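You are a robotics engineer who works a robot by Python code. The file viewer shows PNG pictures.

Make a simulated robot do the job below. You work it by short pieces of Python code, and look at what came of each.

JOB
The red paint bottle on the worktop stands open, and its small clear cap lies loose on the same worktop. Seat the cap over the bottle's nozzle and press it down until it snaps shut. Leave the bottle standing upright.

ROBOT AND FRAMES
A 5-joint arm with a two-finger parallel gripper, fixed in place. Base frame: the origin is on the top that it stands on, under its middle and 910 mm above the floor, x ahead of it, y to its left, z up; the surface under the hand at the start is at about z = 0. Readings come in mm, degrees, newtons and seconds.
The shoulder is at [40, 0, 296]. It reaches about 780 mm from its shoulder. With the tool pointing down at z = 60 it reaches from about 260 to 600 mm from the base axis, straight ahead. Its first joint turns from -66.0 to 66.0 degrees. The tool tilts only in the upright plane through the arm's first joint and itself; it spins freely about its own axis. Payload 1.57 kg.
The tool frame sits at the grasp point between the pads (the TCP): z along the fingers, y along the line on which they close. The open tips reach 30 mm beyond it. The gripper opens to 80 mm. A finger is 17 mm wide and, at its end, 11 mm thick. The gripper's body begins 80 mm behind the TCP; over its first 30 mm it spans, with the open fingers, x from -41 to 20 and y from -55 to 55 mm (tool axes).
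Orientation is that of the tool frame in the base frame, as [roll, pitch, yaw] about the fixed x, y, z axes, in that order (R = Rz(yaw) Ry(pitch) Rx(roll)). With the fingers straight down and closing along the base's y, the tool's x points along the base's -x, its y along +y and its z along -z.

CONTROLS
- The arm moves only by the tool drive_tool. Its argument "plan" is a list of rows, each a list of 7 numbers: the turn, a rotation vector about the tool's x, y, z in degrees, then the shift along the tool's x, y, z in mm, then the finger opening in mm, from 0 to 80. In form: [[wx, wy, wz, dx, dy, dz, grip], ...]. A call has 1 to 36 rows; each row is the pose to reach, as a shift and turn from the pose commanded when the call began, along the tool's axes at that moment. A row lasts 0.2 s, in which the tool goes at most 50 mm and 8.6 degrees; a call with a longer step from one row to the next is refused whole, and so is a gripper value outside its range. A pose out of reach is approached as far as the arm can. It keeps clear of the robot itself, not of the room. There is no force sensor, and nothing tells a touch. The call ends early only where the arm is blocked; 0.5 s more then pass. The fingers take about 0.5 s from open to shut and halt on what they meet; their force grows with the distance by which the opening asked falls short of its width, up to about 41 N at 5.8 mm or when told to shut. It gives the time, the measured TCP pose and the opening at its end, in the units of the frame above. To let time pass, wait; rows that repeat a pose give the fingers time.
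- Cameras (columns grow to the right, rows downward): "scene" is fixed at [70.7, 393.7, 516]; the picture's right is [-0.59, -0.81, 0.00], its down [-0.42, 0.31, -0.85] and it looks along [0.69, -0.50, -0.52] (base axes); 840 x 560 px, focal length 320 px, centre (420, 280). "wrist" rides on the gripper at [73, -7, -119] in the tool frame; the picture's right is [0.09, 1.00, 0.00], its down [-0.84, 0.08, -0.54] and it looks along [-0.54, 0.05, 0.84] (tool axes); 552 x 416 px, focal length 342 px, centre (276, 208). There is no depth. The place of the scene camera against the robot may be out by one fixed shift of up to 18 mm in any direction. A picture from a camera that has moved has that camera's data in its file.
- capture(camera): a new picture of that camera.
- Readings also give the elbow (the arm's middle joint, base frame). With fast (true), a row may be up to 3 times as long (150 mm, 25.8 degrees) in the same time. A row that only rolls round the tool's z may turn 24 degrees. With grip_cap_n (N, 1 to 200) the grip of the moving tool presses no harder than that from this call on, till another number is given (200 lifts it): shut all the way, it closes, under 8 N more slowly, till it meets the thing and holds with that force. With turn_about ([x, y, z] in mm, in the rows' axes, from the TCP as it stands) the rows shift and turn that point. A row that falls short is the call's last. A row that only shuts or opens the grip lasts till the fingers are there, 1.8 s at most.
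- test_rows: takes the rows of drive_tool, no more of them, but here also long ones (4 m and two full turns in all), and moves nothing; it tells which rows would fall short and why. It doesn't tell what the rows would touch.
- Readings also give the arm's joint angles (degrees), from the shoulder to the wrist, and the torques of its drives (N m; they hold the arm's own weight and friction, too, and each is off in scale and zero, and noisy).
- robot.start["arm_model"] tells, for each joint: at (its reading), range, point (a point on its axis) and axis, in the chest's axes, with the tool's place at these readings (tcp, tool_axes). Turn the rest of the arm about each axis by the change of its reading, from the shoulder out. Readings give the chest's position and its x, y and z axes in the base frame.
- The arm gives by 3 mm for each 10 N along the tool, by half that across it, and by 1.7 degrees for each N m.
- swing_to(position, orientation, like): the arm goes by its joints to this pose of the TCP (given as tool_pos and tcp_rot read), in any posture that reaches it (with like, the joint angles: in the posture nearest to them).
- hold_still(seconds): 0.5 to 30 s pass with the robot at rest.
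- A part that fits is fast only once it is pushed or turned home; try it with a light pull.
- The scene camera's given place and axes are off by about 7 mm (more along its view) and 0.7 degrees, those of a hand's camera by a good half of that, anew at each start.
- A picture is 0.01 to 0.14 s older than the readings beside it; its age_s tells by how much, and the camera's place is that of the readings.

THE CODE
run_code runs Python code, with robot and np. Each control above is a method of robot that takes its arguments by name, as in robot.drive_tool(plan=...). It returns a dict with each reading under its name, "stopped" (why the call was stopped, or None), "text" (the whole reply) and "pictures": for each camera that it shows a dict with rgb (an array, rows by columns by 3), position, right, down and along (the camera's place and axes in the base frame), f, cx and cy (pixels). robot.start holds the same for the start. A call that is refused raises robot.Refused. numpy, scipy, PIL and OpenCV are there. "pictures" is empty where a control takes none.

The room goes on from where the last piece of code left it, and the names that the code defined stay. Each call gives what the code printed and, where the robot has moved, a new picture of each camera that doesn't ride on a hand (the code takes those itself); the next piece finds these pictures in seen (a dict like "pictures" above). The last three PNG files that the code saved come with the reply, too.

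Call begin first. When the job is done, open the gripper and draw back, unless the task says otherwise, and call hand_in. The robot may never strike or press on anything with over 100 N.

Request:
begin()

```text
The code runs in /workdir/runs/start0.
time: 0.0
tool_pos: [447.6, 2.4, 271.3]
tcp_rot: [179.9, 0.0, 179.9]
grip_width: 80.2
joint angles: [-0.3, 19.1, 0.0, 83.9, 0.0, 76.9, 0.4]
joint torques: [-0.06, -4.34, -0.34, -4.46, 0.03, -0.01, 0.13]
elbow: [146.8, 3.5, 532.4]
chest position: [-0.1, 0.5, 296.5]
chest axes: [[1.0, -0.0002, 0.0], [0.0002, 1.0, 0.0], [0.0, 0.0, 1.0]]
at 0 s; pictures: scene
```

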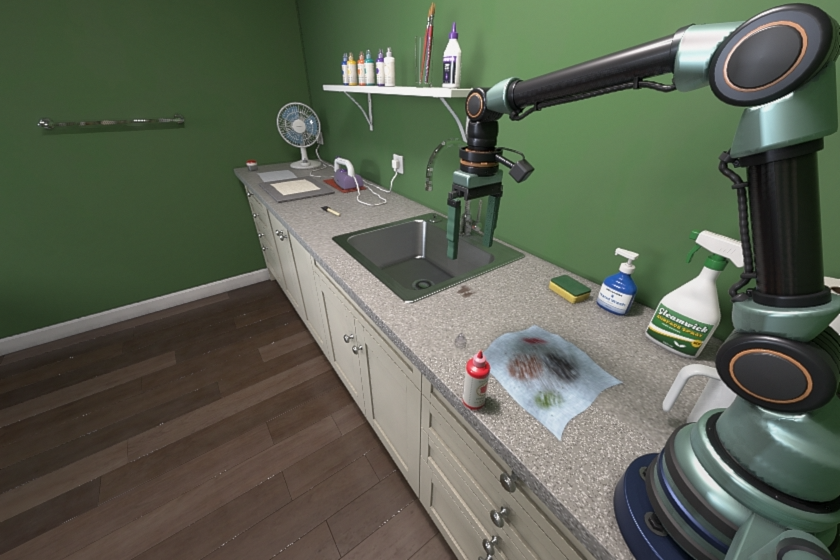

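```python
from PIL import Image
import cv2
print({k:v for k,v in robot.start.items() if k not in('pictures','text')})
s=robot.start['pictures']['scene']
print({k:v for k,v in s.items() if k!='rgb'})
Image.fromarray(s['rgb'][300:440,420:560]).resize((840,840),Image.BICUBIC).save('a.png')
r=robot.capture(camera='wrist')
w=r['pictures']['wrist']
print({k:v for k,v in w.items() if k!='rgb'})
Image.fromarray(w['rgb']).resize((1104,832),Image.BICUBIC).save('b.png')
print(r['text'])
```

```text
{'stopped': None, 'time': 0.0, 'tool_pos': [447.6, 2.4, 271.3], 'tcp_rot': [179.9, 0.0, 179.9], 'grip_width': 80.2, 'joint angles': [-0.3, 19.1, 0.0, 83.9, 0.0, 76.9, 0.4], 'joint torques': [-0.06, -4.34, -0.34, -4.46, 0.03, -0.01, 0.13], 'elbow': [146.8, 3.5, 532.4], 'chest position': [-0.1, 0.5, 296.5], 'chest axes': [[1.0, -0.0002, 0.0], [0.0002, 1.0, 0.0], [0.0, 0.0, 1.0]], 'arm_model': {'at': [-0.34, 19.12, 0.0, 83.91, 0.0, 76.94, 0.39], 'range': [[-64.0, 64.0], [-84.0, 118.0], [0.0, 0.0], [2.0, 147.0], [0.0, 0.0], [-107.0, 124.0], [-172.0, 172.0]], 'point': [[0.0, 0.0, -106.0], [40.0, 0.2, 0.0], [65.3, 0.4, 73.0], [146.9, 0.9, 235.6], [246.6, 1.5, 237.0], [446.9, 2.7, 190.7], [446.9, 2.7, 130.7]], 'axis': [[0.0, 0.0, -1.0], [-0.006, 1.0, 0.0], [0.0, 0.0, 0.0], [-0.006, 1.0, 0.0], [0.0, 0.0, 0.0], [-0.006, 1.0, 0.0], [0.0006, 0.0, -1.0]], 'slides': [False, False, False, False, False, False, False], 'tcp': [447.0, 2.7, -24.3], 'tool_axes': [[-1.0, 0.0008, -0.0006], [0.0008, 1.0, 0.0], [0.0006, 0.0, -1.0]]}}
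{'position': array([ 70.7, 393.7, 516. ]), 'right': array([-0.5903, -0.8072,  0.    ]), 'down': array([-0.4195,  0.3068, -0.8543]), 'along': array([ 0.6896, -0.5043, -0.5197]), 'f': 319.6, 'cx': 420.0, 'cy': 280.0, 'age_s': 0.043}
{'position': array([373.7,  -4.2, 389.3]), 'right': array([-0.0908,  0.9958,  0.    ]), 'down': array([0.8368, 0.0763, 0.5421]), 'along': array([ 0.5399,  0.0493, -0.8403]), 'f': 342.5, 'cx': 276.0, 'cy': 208.0, 'age_s': 0.043}
taken
at 0 s; pictures: a.png, b.png
```

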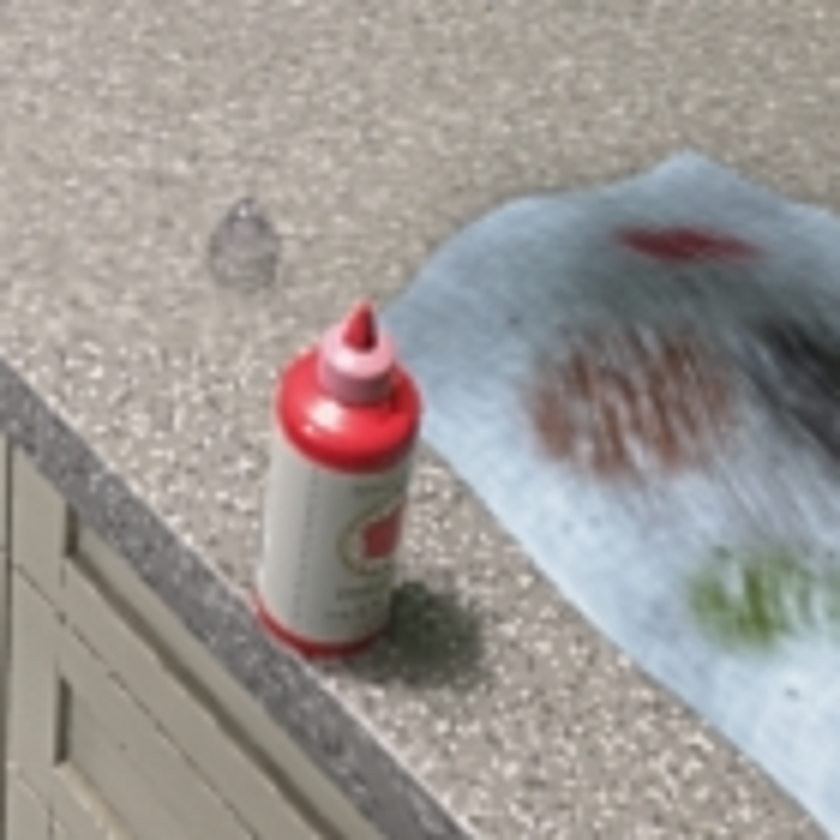

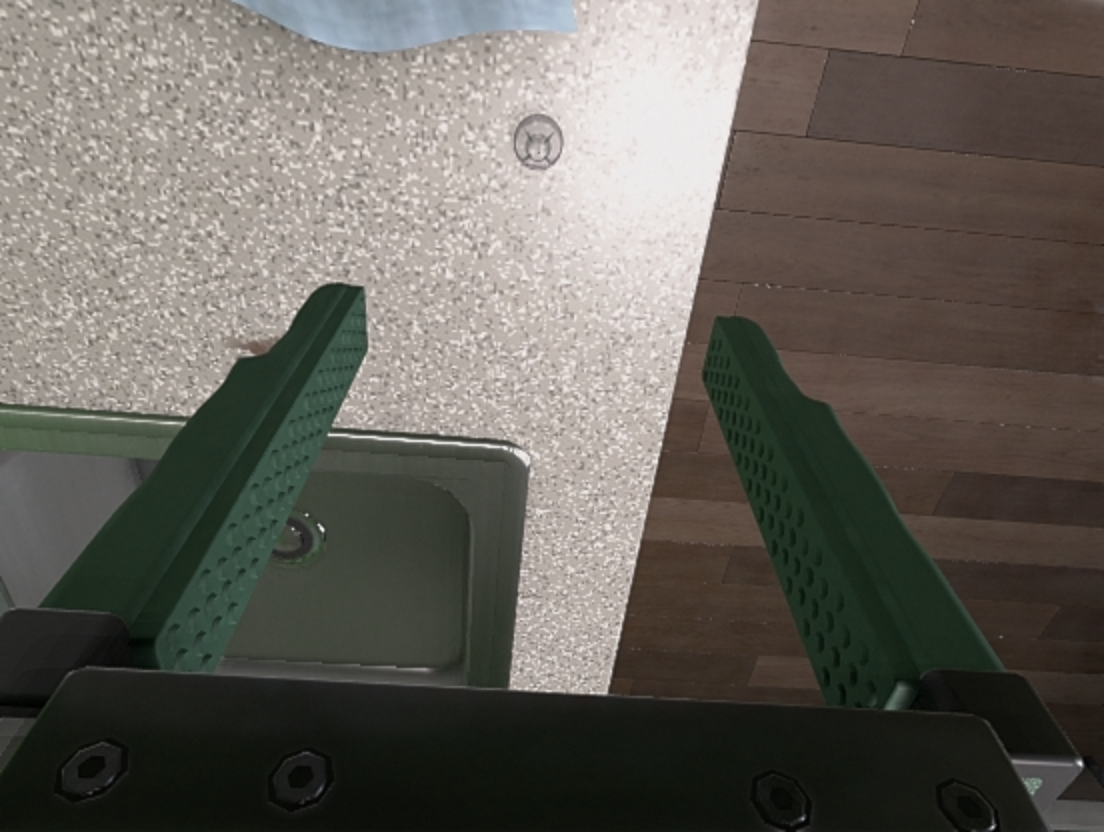

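```python
from scipy.spatial.transform import Rotation as Rot
def ray(p,u,v):
    d=p['along']+p['right']*(u-p['cx'])/p['f']+p['down']*(v-p['cy'])/p['f']
    return np.array(p['position']),d/np.linalg.norm(d)
def onz(p,u,v,z=0):
    o,d=ray(p,u,v); return o+d*(z-o[2])/d[2]
def proj(p,X):
    d=np.array(X,float)-p['position']
    z=d@p['along']
    return np.array([p['cx']+p['f']*(d@p['right'])/z,p['cy']+p['f']*(d@p['down'])/z])
def tri(rs):
    A=np.zeros((3,3));b=np.zeros(3)
    for o,d in rs:
        M=np.eye(3)-np.outer(d,d);A+=M;b+=M@o
    X=np.linalg.solve(A,b)
    return X,[float(np.linalg.norm(np.cross(X-o,d))) for o,d in rs]
def crop(p,u,v,h,name,size=840,w=None):
    w=w or h
    im=Image.fromarray(p['rgb']).crop((int(u-w),int(v-h),int(u+w),int(v+h)))
    k=size/(2*max(h,w))
    im.resize((int(2*w*k),int(2*h*k)),Image.BICUBIC).save(name)
    print(name,'origin',int(u-w),int(v-h),'scale',k)
np.set_printoptions(precision=2,suppress=True)
print('cap scene',onz(s,420+244/6,300+258/6,0))
print('cap wrist',onz(w,269,70,0))
print('bottle base',onz(s,420+322/6,300+610/6,0))
for z in (100,110,120,130,140): print(onz(s,420+364/6,300+300/6,z))
crop(w,269,70,30,'a.png')
```

```text
cap scene [469.49 -16.14   0.  ]
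cap wrist [448.93  -4.86   0.  ]
bottle base [333.78  74.27   0.  ]
[356.54  46.26 100.  ]
[349.67  54.61 110.  ]
[342.8   62.96 120.  ]
[335.93  71.31 130.  ]
[329.06  79.67 140.  ]
a.png origin 239 40 scale 14.0
at 0 s; pictures: a.png
```

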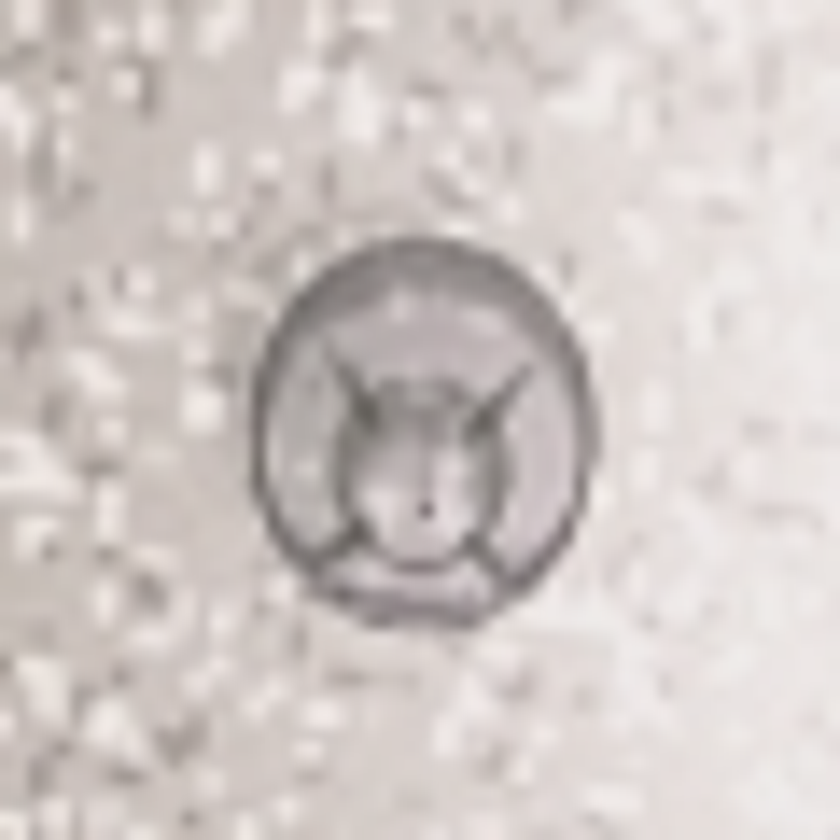

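```python
state={'pos':np.array(robot.start['tool_pos'],float),'R':Rot.from_euler('xyz',robot.start['tcp_rot'],degrees=True).as_matrix(),'grip':80.0}
cmd={'pos':state['pos'].copy(),'R':state['R'].copy()}
def upd(r):
    state['pos']=np.array(r['tool_pos'],float);state['R']=Rot.from_euler('xyz',r['tcp_rot'],degrees=True).as_matrix();state['r']=r
def show(r):
    print({k:r[k] for k in ('time','tool_pos','tcp_rot','grip_width','joint angles','joint torques','stopped') if k in r})
def ori(pos,pitch=0,spin=0):
    # tool down, leaning outward by pitch in the arm plane, spin about tool z
    az=np.degrees(np.arctan2(pos[1],pos[0]))
    R0=np.diag([-1.,1,-1])
    return Rot.from_euler('z',az,degrees=True).as_matrix()@Rot.from_euler('y',-pitch,degrees=True).as_matrix()@R0@Rot.from_euler('z',spin,degrees=True).as_matrix()
def mkrows(pos,R,grip,step=25,astep=6,hold=1):
    p0,R0=cmd['pos'],cmd['R']
    dp=R0.T@(np.array(pos,float)-p0); rv=Rot.from_matrix(R0.T@R).as_rotvec(degrees=True)
    n=max(1,int(np.ceil(max(np.linalg.norm(dp)/step,np.linalg.norm(rv)/astep))))
    rows=[[*(rv*i/n),*(dp*i/n),grip] for i in range(1,n+1)]
    rows+= [rows[-1]]*hold
    return [[float(x) for x in r] for r in rows]
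def move(pos,R=None,grip=None,step=25,astep=6,hold=1,quiet=False,**kw):
    if R is None:R=cmd['R']
    if grip is None: grip=state['grip']
    rows=mkrows(pos,R,grip,step,astep,hold)
    r=robot.drive_tool(plan=rows,**kw)
    state['grip']=grip
    upd(r)
    cmd['pos']=np.array(pos,float);cmd['R']=R.copy()
    if not quiet: show(r)
    if r['stopped'] : print('STOPPED',r['text'])
    return r
pics=[]
def cap(name=None,cam='wrist'):
    r=robot.capture(camera=cam);p=r['pictures'][cam]
    p['tp']=state['pos'].copy();p['tR']=state['R'].copy()
    pics.append(p)
    if name: Image.fromarray(p['rgb']).resize((1104,832) if cam=='wrist' else (840,560),Image.BICUBIC).save(name)
    print('pic',len(pics)-1,p['position'])
    return p
P=[330,40,260]
print(robot.test_rows(plan=mkrows(P,ori(P),80))['text'])
r=move(P,ori(P));print(r['text'])
p=cap('a.png')
```

```text
every row is in reach
{'time': 1.5, 'tool_pos': [328.7, 41.5, 259.9], 'tcp_rot': [-179.9, 0.4, -173.3], 'grip_width': 80.2, 'joint angles': [-7.1, -6.0, 0.0, 115.6, 0.0, 70.0, 0.4], 'joint torques': [-0.02, -2.02, -0.46, -4.64, -0.01, 0.01, 0.12], 'stopped': None}
time: 1.5
tool_pos: [328.7, 41.5, 259.9]
tcp_rot: [-179.9, 0.4, -173.3]
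grip_width: 80.2
joint angles: [-7.1, -6.0, 0.0, 115.6, 0.0, 70.0, 0.4]
joint torques: [-0.02, -2.02, -0.46, -4.64, -0.01, 0.01, 0.12]
elbow: [36.0, 3.8, 553.7]
joints allow a turn about the tool's z of: [170.0, -170.0]
chest position: [-0.1, 0.5, 296.5]
chest axes: [[1.0, 0.0, 0.0], [0.0, 1.0, 0.0], [0.0, 0.0, 1.0]]
pic 0 [255.5  25.8 378.6]
at 2 s; pictures: scene, a.png
```

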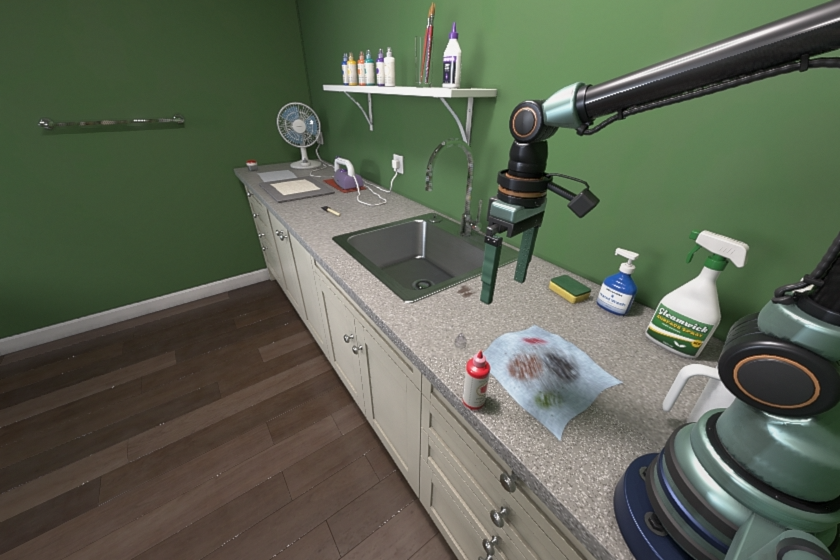

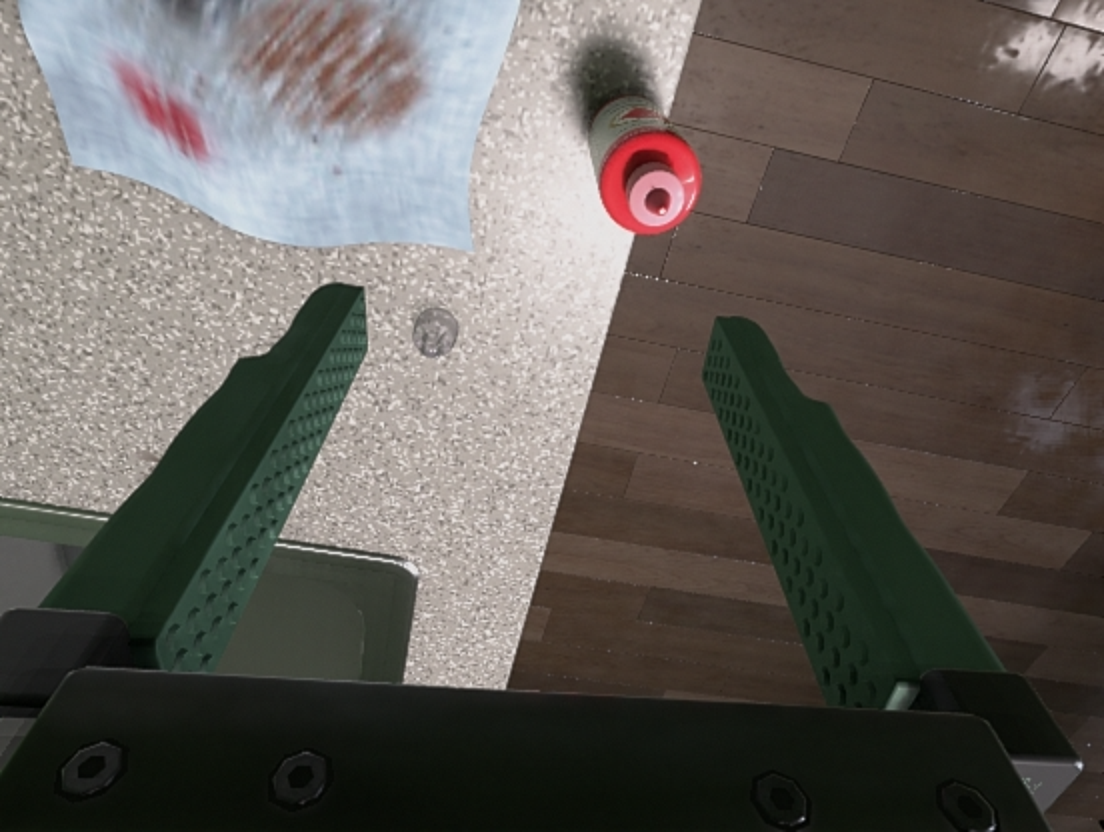

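```python
P=[300,65,200]
print(robot.test_rows(plan=mkrows(P,ori(P,15),80))['text'])
r=move(P,ori(P,15))
p=cap('a.png')
u=proj(p,[335,72,110]);crop(p,*u,70,'b.png')
```

```text
every row is in reach
{'time': 2.7, 'tool_pos': [300.0, 64.7, 199.8], 'tcp_rot': [-179.9, 15.1, -167.7], 'grip_width': 80.2, 'joint angles': [-12.2, -18.1, 0.0, 140.3, 0.0, 42.8, -0.1], 'joint torques': [-0.51, -1.05, -0.4, -4.56, 0.01, -0.21, 0.17], 'stopped': None}
pic 1 [201.9  36.  295.6]
b.png origin 204 69 scale 6.0
at 3 s; pictures: scene, a.png, b.png
```

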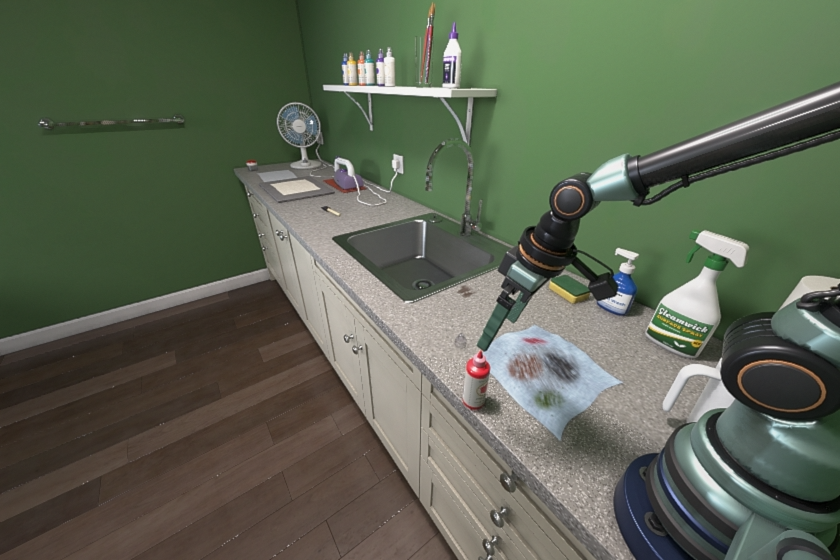

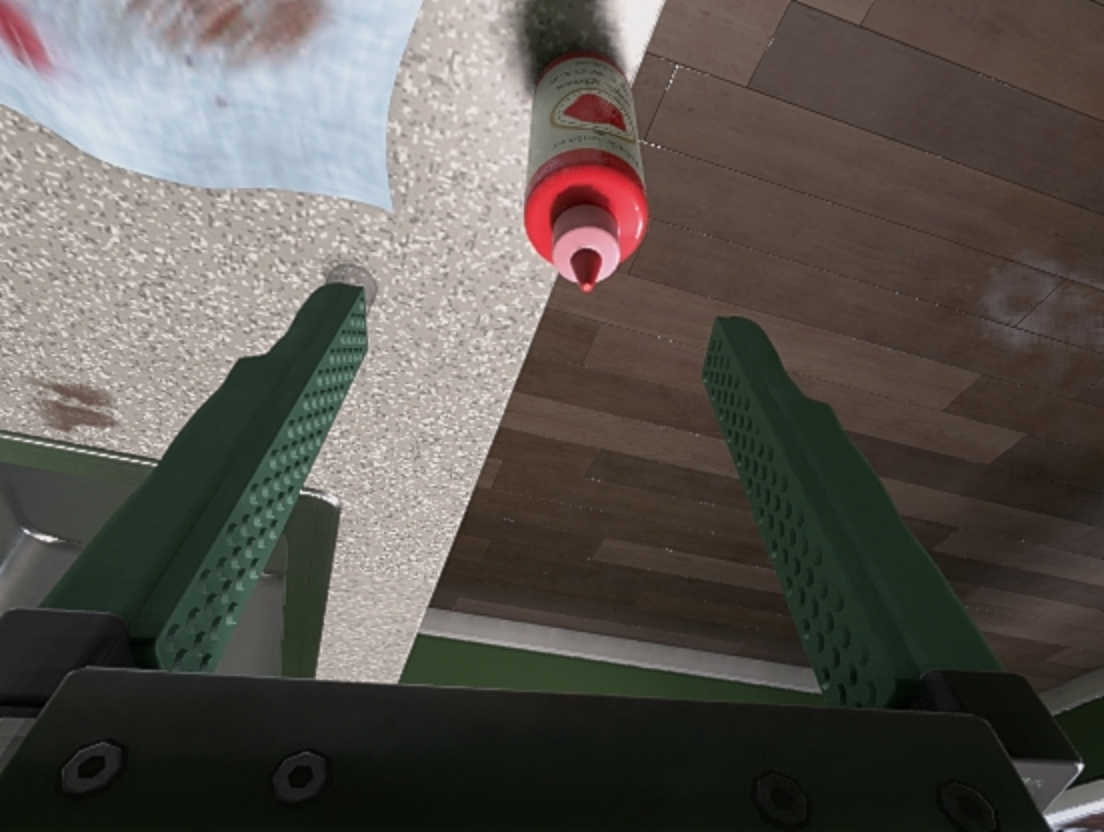

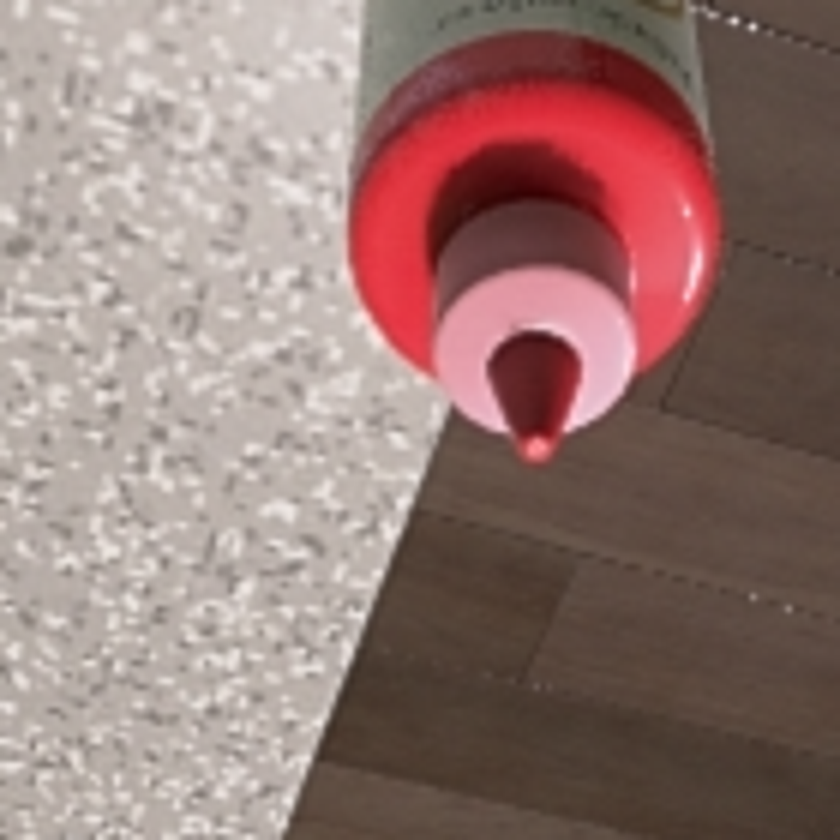

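```python
X,e=tri([ray(pics[0],664/2,210/2),ray(pics[1],204+537/6,69+447/6)]);print(X,e)
P=[335,80,200]
r=move(P,ori(P,0))
p=cap('a.png')
r=move(P,ori(P,0,90),astep=8)
p=cap('b.png')
```

```text
[318.37  79.64 132.01] [0.7005290658858906, 0.7005290658858628]
{'time': 3.7, 'tool_pos': [334.0, 80.6, 199.2], 'tcp_rot': [-180.0, 0.1, -166.5], 'grip_width': 80.2, 'joint angles': [-13.6, 2.2, 0.0, 119.5, 0.0, 58.3, 0.1], 'joint torques': [0.02, -2.52, -0.42, -4.36, 0.02, 0.05, 0.08], 'stopped': None}
pic 2 [263.1  57.9 316.2]
{'time': 6.5, 'tool_pos': [333.9, 80.5, 198.7], 'tcp_rot': [180.0, 0.1, 103.5], 'grip_width': 80.2, 'joint angles': [-13.4, 2.2, 0.0, 119.3, 0.0, 58.6, 89.9], 'joint torques': [-0.13, -2.41, -0.5, -3.71, -0.01, -0.11, 0.15], 'stopped': None}
pic 3 [310.5 148.8 318.6]
at 6 s; pictures: scene, a.png, b.png
```

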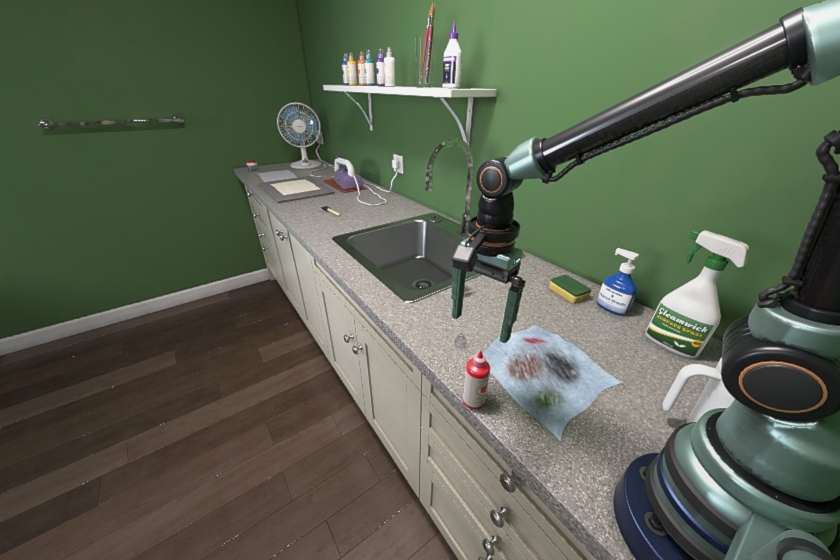

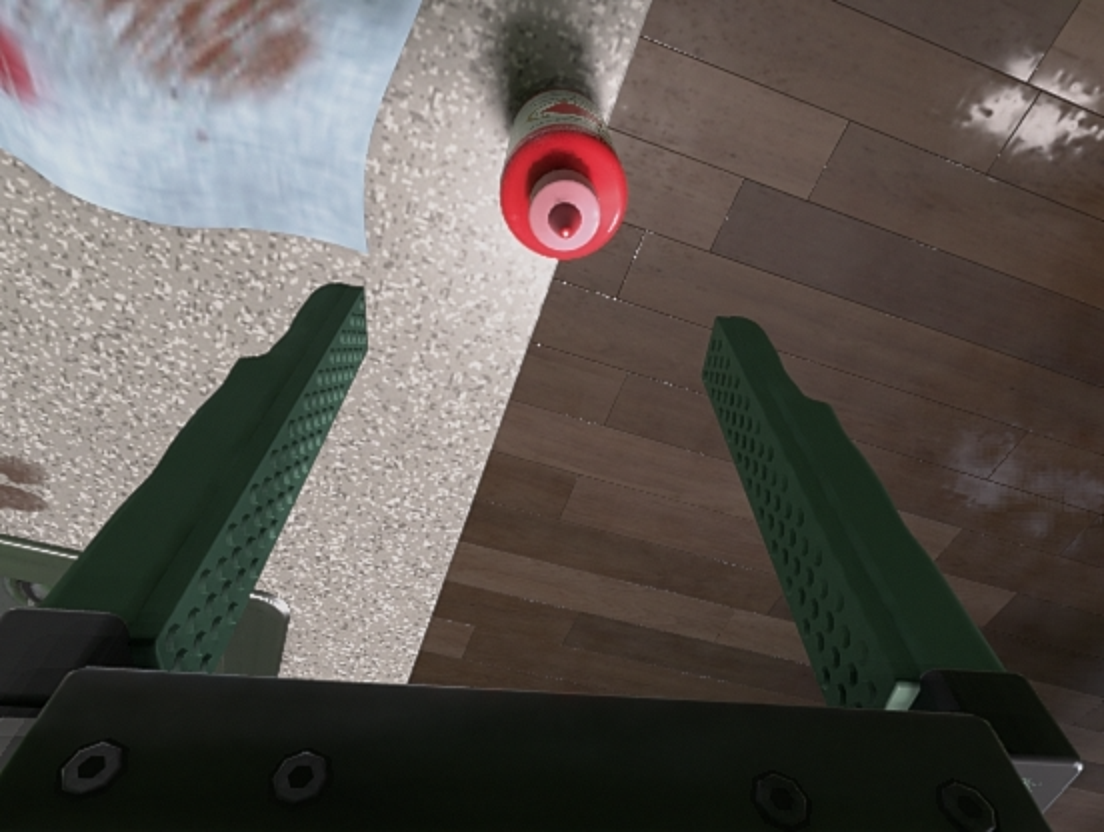

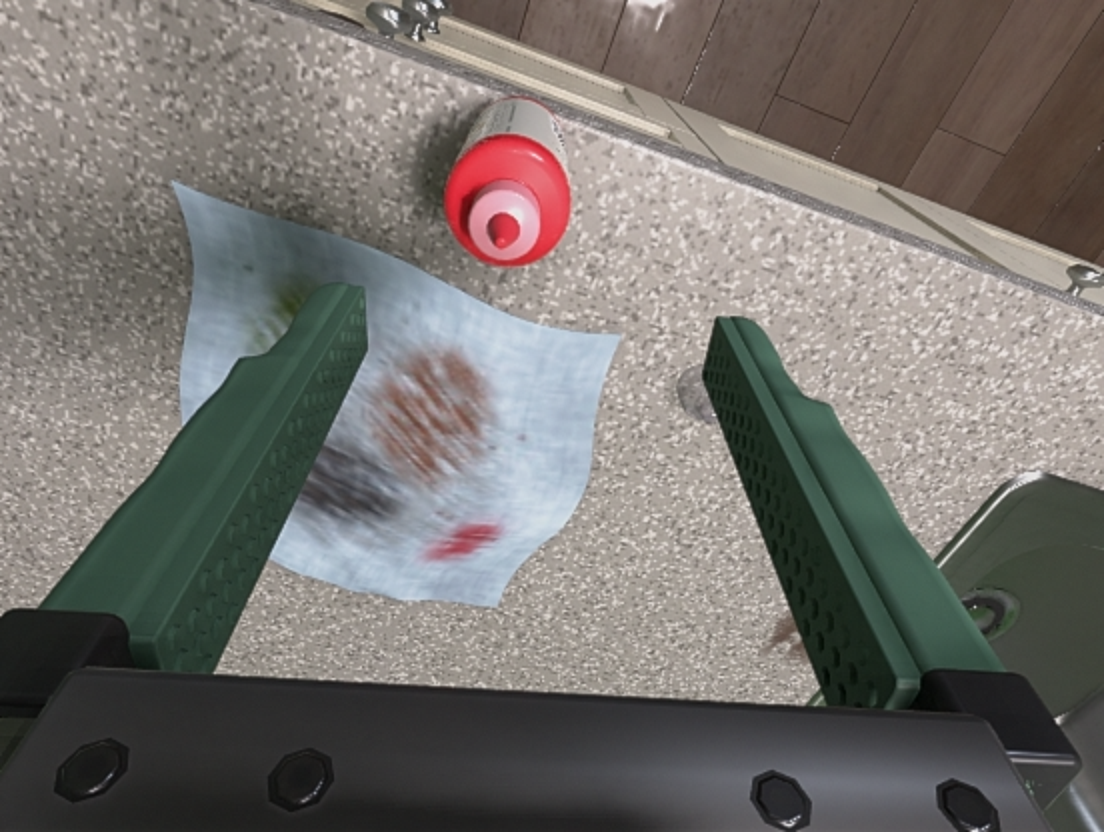

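```python
P=[320,80,195]
for sp in (160,45,-45,-90,-160):
    r=move(P,ori(P,0,sp),astep=8,hold=2)
    p=cap()
ims=[Image.fromarray(p['rgb']) for p in pics[4:]]
M=Image.new('RGB',(552*3,416*2))
for i,im in enumerate(ims): M.paste(im,(552*(i%3),416*(i//3)))
M.save('a.png')
r=move(P,ori(P,0,0),astep=8,hold=2);p=cap()
```

```text
{'time': 8.8, 'tool_pos': [320.0, 80.7, 194.5], 'tcp_rot': [180.0, 0.1, 34.0], 'grip_width': 80.2, 'joint angles': [-14.1, -0.2, 0.0, 123.0, 0.0, 57.3, 160.1], 'joint torques': [-0.31, -2.72, -0.41, -3.63, 0.0, -0.12, 0.1], 'stopped': None}
pic 4 [377.5 126.3 313.7]
{'time': 12.3, 'tool_pos': [319.8, 80.8, 195.0], 'tcp_rot': [180.0, 0.1, 149.1], 'grip_width': 80.2, 'joint angles': [-14.1, -0.5, 0.0, 123.2, 0.0, 57.2, 45.0], 'joint torques': [-0.03, -2.57, -0.52, -3.99, 0.01, -0.01, 0.17], 'stopped': None}
pic 5 [252.9 111.3 314.2]
{'time': 15.2, 'tool_pos': [319.5, 80.3, 194.3], 'tcp_rot': [-179.9, 0.1, -120.5], 'grip_width': 80.2, 'joint angles': [-14.0, -0.4, 0.0, 123.3, 0.0, 57.1, -45.4], 'joint torques': [0.03, -2.63, -0.47, -3.92, 0.0, -0.08, 0.15], 'stopped': None}
pic 6 [287.3  13.2 313.6]
{'time': 16.9, 'tool_pos': [319.6, 80.3, 194.2], 'tcp_rot': [180.0, 0.1, -75.7], 'grip_width': 80.2, 'joint angles': [-14.0, -0.4, 0.0, 123.2, 0.0, 57.1, -90.2], 'joint torques': [-0.01, -2.67, -0.48, -3.81, -0.01, -0.08, 0.17], 'stopped': None}
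pic 7 [345.    9.6 313.7]
{'time': 19.2, 'tool_pos': [319.6, 80.3, 194.5], 'tcp_rot': [180.0, 0.1, -5.9], 'grip_width': 80.2, 'joint angles': [-14.0, -0.3, 0.0, 123.1, 0.0, 57.3, -160.2], 'joint torques': [-0.09, -2.46, -0.46, -3.73, 0.03, -0.1, 0.15], 'stopped': None}
pic 8 [394.4  78.8 313.2]
{'time': 23.9, 'tool_pos': [319.6, 78.6, 195.1], 'tcp_rot': [-180.0, 0.1, -166.0], 'grip_width': 80.2, 'joint angles': [-14.0, -0.5, 0.0, 123.3, 0.0, 57.1, -0.1], 'joint torques': [0.02, -2.63, -0.39, -3.9, 0.0, -0.03, 0.08], 'stopped': None}
pic 9 [250.1  54.8 313.2]
at 24 s; pictures: scene, a.png
```

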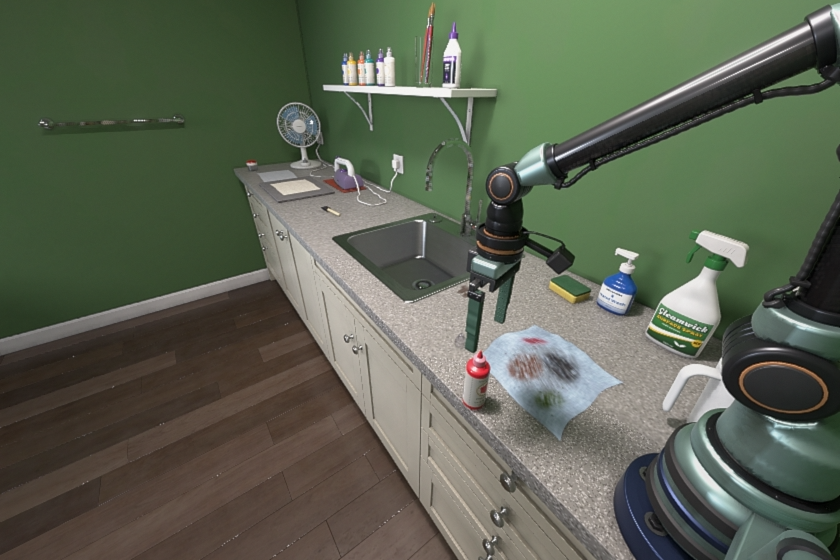

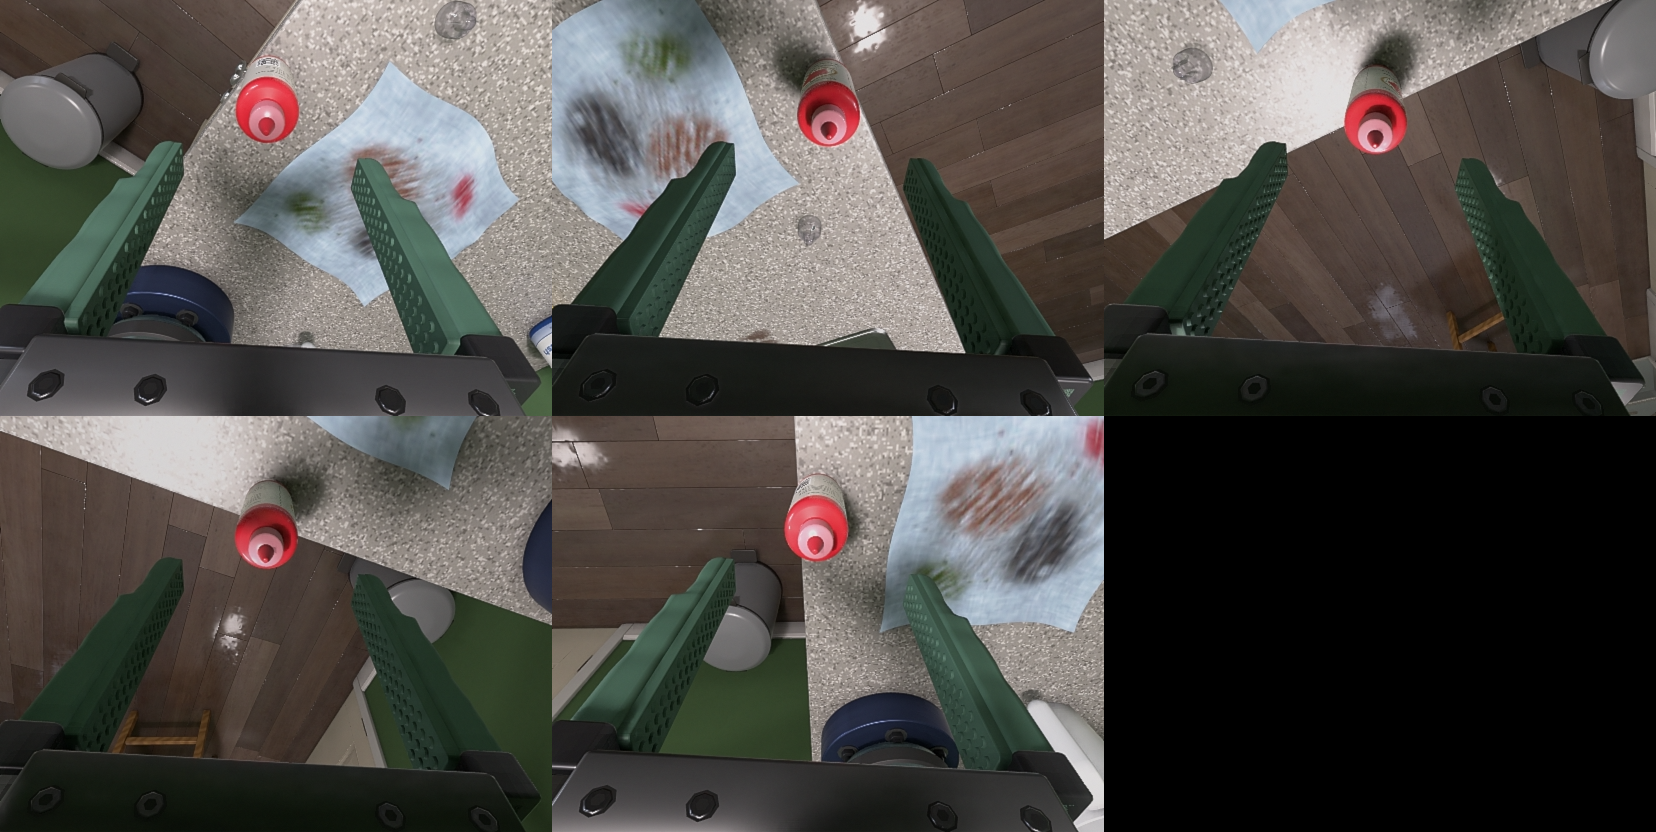

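```python
P=[440,-10,195]
r=move(P,ori(P,0,0))
p=cap()
P=[440,-10,110]
r=move(P,ori(P,0,0))
p=cap()
P=[440,-8,62]
r=move(P,ori(P,10,0))
p=cap('a.png')
u=proj(p,[447,-5,10]);crop(p,*u,50,'b.png')
```

```text
{'time': 25.5, 'tool_pos': [440.6, -12.5, 195.8], 'tcp_rot': [-180.0, -0.3, 179.0], 'grip_width': 80.2, 'joint angles': [1.6, 22.5, 0.0, 94.1, 0.0, 63.7, -0.6], 'joint torques': [-0.16, -4.82, -0.49, -3.7, 0.0, -0.09, 0.12], 'stopped': None}
pic 10 [367.7 -18.4 315.8]
{'time': 26.7, 'tool_pos': [440.0, -9.7, 109.8], 'tcp_rot': [-180.0, -0.1, 178.6], 'grip_width': 80.2, 'joint angles': [1.3, 31.4, 0.0, 99.2, 0.0, 49.6, 0.1], 'joint torques': [0.02, -5.0, -0.55, -3.31, 0.01, -0.07, 0.12], 'stopped': None}
pic 11 [365.2 -15.5 229.6]
{'time': 27.6, 'tool_pos': [437.7, -8.0, 63.4], 'tcp_rot': [180.0, 10.3, 179.0], 'grip_width': 80.2, 'joint angles': [1.1, 32.5, 0.0, 110.3, 0.0, 27.1, -0.2], 'joint torques': [-0.2, -4.3, -0.5, -3.52, 0.0, -0.09, 0.15], 'stopped': None}
pic 12 [345.  -14.5 166.9]
b.png origin 233 98 scale 8.4
at 28 s; pictures: scene, a.png, b.png
```

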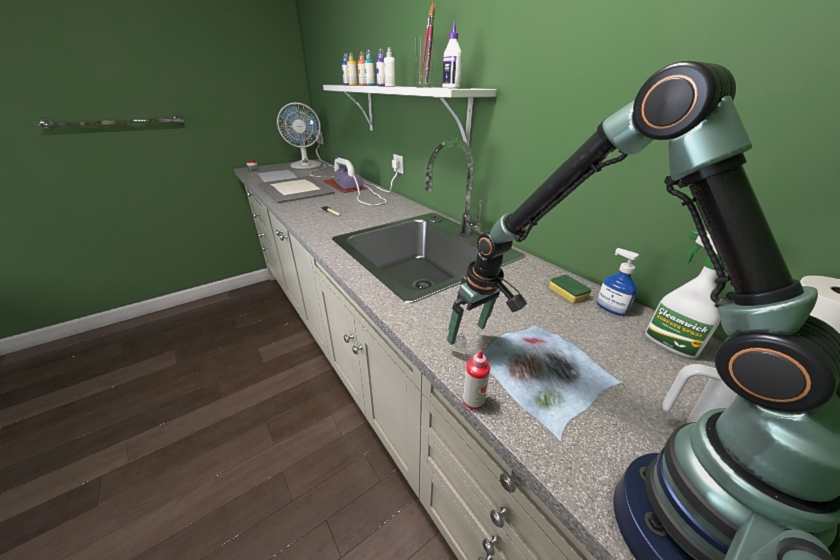

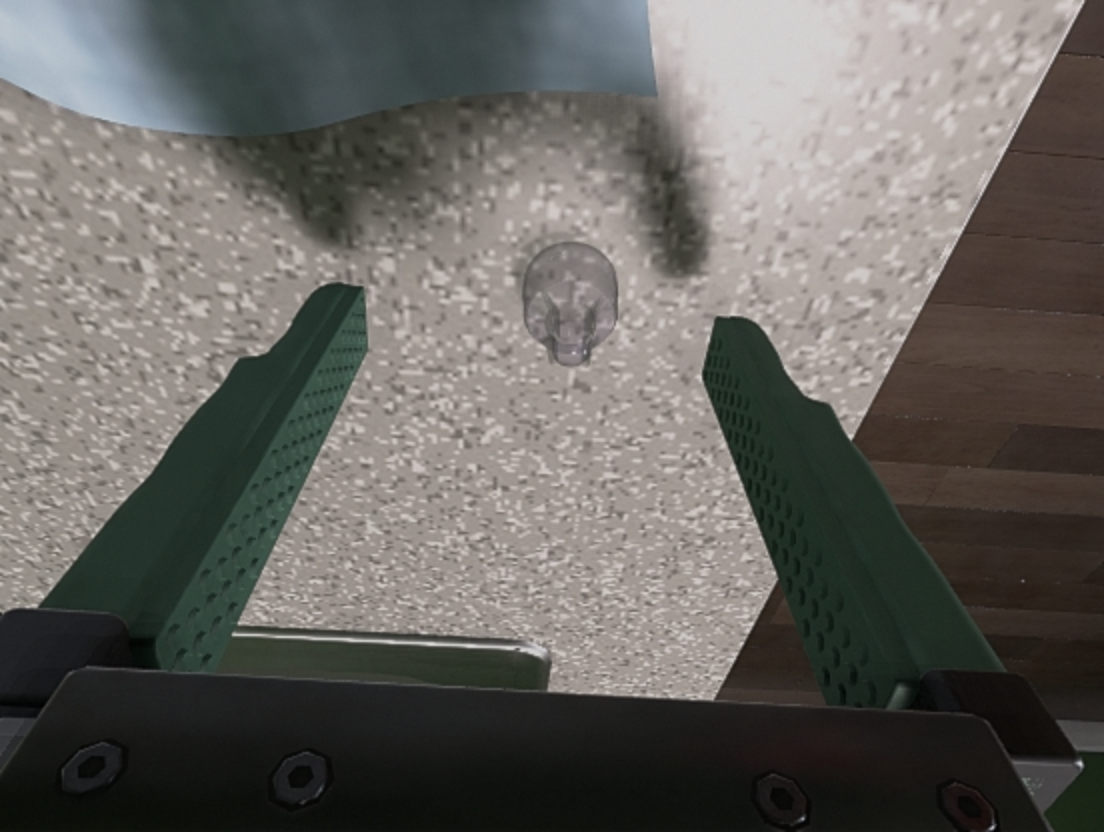

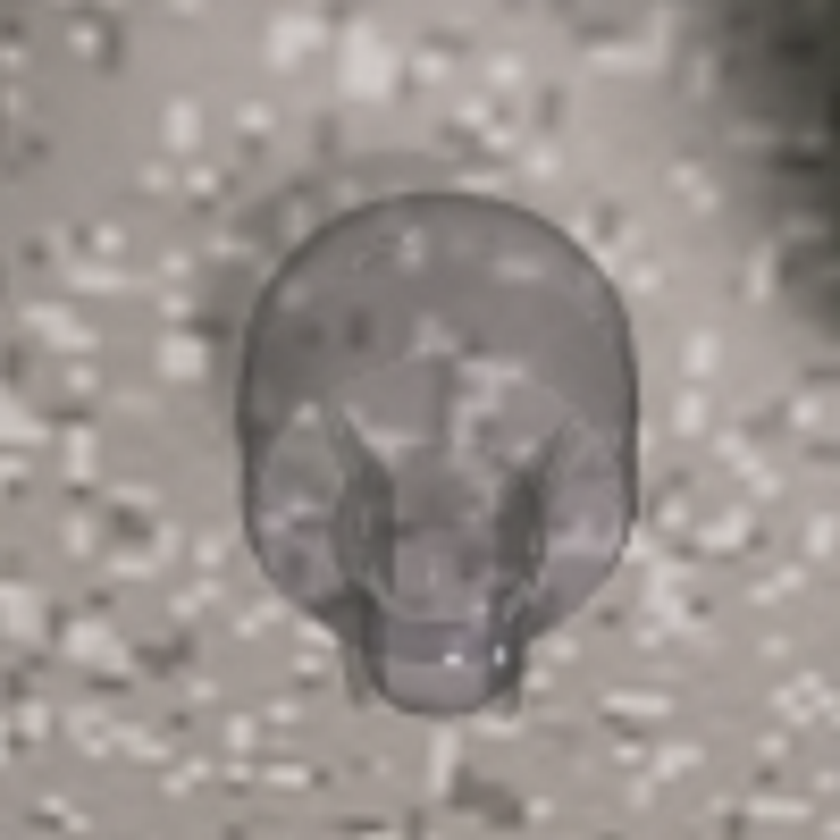

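```python
P=[447,-4,80]
n0=len(pics)
for sp in (0,80,150,-80,-150,0):
    r=move(P,ori(P,0,sp),astep=8,hold=2)
    p=cap()
M=Image.new('RGB',(420*3,420*2))
for i,p in enumerate(pics[n0:]):
    u=proj(p,[447,-4,12]).astype(int)
    M.paste(Image.fromarray(p['rgb']).crop((u[0]-42,u[1]-42,u[0]+42,u[1]+42)).resize((420,420),Image.BICUBIC),(420*(i%3),420*(i//3)))
M.save('a.png')
```

```text
{'time': 28.5, 'tool_pos': [446.6, -3.0, 81.3], 'tcp_rot': [-180.0, 0.0, 179.4], 'grip_width': 80.2, 'joint angles': [0.5, 36.3, 0.0, 97.7, 0.0, 46.0, 0.1], 'joint torques': [0.01, -4.95, -0.4, -3.23, 0.02, -0.1, 0.13], 'stopped': None}
pic 13 [373.4  -9.9 199.3]
{'time': 31.1, 'tool_pos': [447.1, -4.6, 81.2], 'tcp_rot': [179.9, 0.0, 99.4], 'grip_width': 80.2, 'joint angles': [0.5, 36.6, 0.0, 97.5, 0.0, 45.9, 80.1], 'joint torques': [0.58, -4.51, -0.45, -3.75, 0.02, -0.1, 0.07], 'stopped': None}
pic 14 [427.4  66.3 198.8]
{'time': 33.4, 'tool_pos': [447.4, -5.0, 81.0], 'tcp_rot': [-179.9, 0.0, 29.4], 'grip_width': 80.2, 'joint angles': [0.5, 36.7, 0.0, 97.3, 0.0, 46.1, 149.9], 'joint torques': [0.1, -4.97, -0.44, -3.46, 0.01, -0.1, 0.07], 'stopped': None}
pic 15 [507.5  38.  199. ]
{'time': 34.5, 'tool_pos': [446.8, -5.4, 80.0], 'tcp_rot': [180.0, 0.0, 6.8], 'grip_width': 80.2, 'joint angles': [0.7, 36.7, 0.0, 97.3, 0.0, 46.1, 172.4], 'joint torques': [0.2, -5.35, -0.47, -3.2, -0.01, -0.15, 0.09], 'stopped': None}
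pic 16 [518.1  10.7 198.9]
{'time': 36.8, 'tool_pos': [446.8, -5.4, 79.6], 'tcp_rot': [-180.0, 0.0, 77.1], 'grip_width': 80.2, 'joint angles': [0.7, 36.7, 0.0, 97.4, 0.0, 45.8, 102.3], 'joint torques': [0.02, -4.9, -0.65, -3.44, 0.0, -0.06, 0.16], 'stopped': None}
pic 17 [456.5  67.7 197.5]
{'time': 39.1, 'tool_pos': [446.4, -7.3, 80.5], 'tcp_rot': [179.9, 0.2, 6.5], 'grip_width': 80.2, 'joint angles': [0.9, 36.7, 0.0, 97.4, 0.0, 46.0, 172.5], 'joint torques': [0.29, -5.16, -0.45, -3.24, 0.02, -0.1, 0.1], 'stopped': None}
pic 18 [519.    8.7 198.1]
at 39 s; pictures: scene, a.png
```

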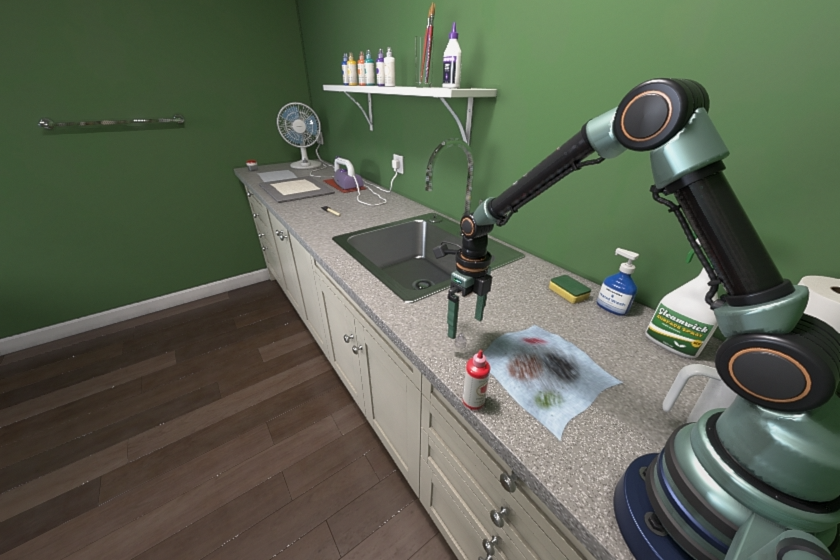

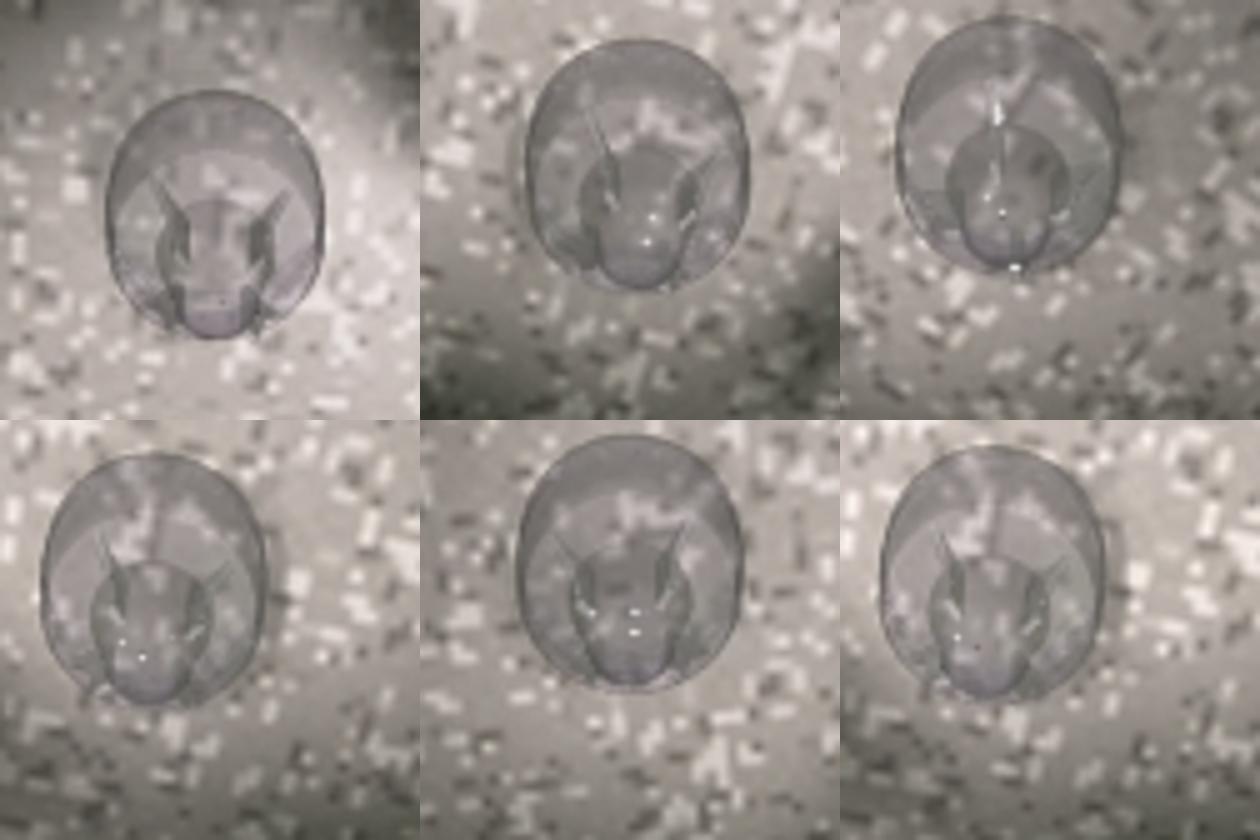

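```python
print(state['r']['text'])
cmd['pos']=state['pos'].copy();cmd['R']=state['R'].copy()
P=[447,-4,110]
for sp in (90,0):
    r=move(P,ori(P,0,sp),astep=8,hold=2)
    p=cap()
for sp in (-70,-140,-70,0):
    r=move(P,ori(P,0,sp),astep=8,hold=2)
    p=cap()
```

```text
time: 39.1
tool_pos: [446.4, -7.3, 80.5]
tcp_rot: [179.9, 0.2, 6.5]
grip_width: 80.2
joint angles: [0.9, 36.7, 0.0, 97.4, 0.0, 46.0, 172.5]
joint torques: [0.29, -5.16, -0.45, -3.24, 0.02, -0.1, 0.1]
elbow: [211.3, -3.4, 486.4]
out of reach, approached as far as the arm can: row 10 (row 10: joint 5 at its end (1 is at the shoulder); short by 2.0 mm and 9.0 degrees)
joints allow a turn about the tool's z of: [0.0, -340.0]
chest position: [-0.1, 0.5, 296.5]
chest axes: [[1.0, 0.0, 0.0], [0.0, 1.0, 0.0], [0.0, 0.0, 1.0]]
{'time': 41.8, 'tool_pos': [446.2, -4.4, 110.1], 'tcp_rot': [179.9, 0.1, 89.9], 'grip_width': 80.2, 'joint angles': [0.5, 32.5, 0.0, 97.4, 0.0, 50.0, 89.6], 'joint torques': [-0.23, -4.71, -0.44, -3.86, -0.01, 0.03, 0.18], 'stopped': None}
pic 19 [439.9  68.7 228.2]
{'time': 44.7, 'tool_pos': [447.7, -2.3, 107.9], 'tcp_rot': [-179.9, 0.2, 179.9], 'grip_width': 80.2, 'joint angles': [0.5, 32.6, 0.0, 97.2, 0.0, 50.0, -0.4], 'joint torques': [-0.06, -5.08, -0.35, -3.57, 0.01, 0.02, 0.15], 'stopped': None}
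pic 20 [373.4  -9.7 228.7]
{'time': 47.0, 'tool_pos': [447.9, -2.5, 107.9], 'tcp_rot': [-180.0, -0.1, -110.4], 'grip_width': 80.2, 'joint angles': [0.5, 32.7, 0.0, 97.0, 0.0, 50.1, -70.1], 'joint torques': [0.0, -4.73, -0.48, -3.64, 0.01, -0.05, 0.16], 'stopped': None}
pic 21 [427.2 -75.6 228.1]
{'time': 49.3, 'tool_pos': [447.3, -2.0, 107.7], 'tcp_rot': [-179.9, 0.0, -40.1], 'grip_width': 80.2, 'joint angles': [0.4, 32.7, 0.0, 97.1, 0.0, 50.2, -140.3], 'joint torques': [-0.1, -4.83, -0.44, -3.63, -0.01, -0.09, 0.17], 'stopped': None}
pic 22 [507.8 -45.3 229.6]
{'time': 51.7, 'tool_pos': [448.0, -2.6, 107.5], 'tcp_rot': [-179.8, 0.1, -110.6], 'grip_width': 80.2, 'joint angles': [0.5, 32.7, 0.0, 97.0, 0.0, 50.1, -70.0], 'joint torques': [-0.1, -4.83, -0.51, -3.93, -0.01, -0.04, 0.15], 'stopped': None}
pic 23 [429.1 -75.7 227.1]
{'time': 54.0, 'tool_pos': [447.5, -2.2, 107.4], 'tcp_rot': [180.0, 0.2, 179.4], 'grip_width': 80.2, 'joint angles': [0.5, 32.6, 0.0, 97.3, 0.0, 49.9, 0.2], 'joint torques': [-0.05, -4.78, -0.49, -3.71, -0.01, -0.04, 0.09], 'stopped': None}
pic 24 [373.2  -9.1 228.3]
at 54 s; pictures: scene
```

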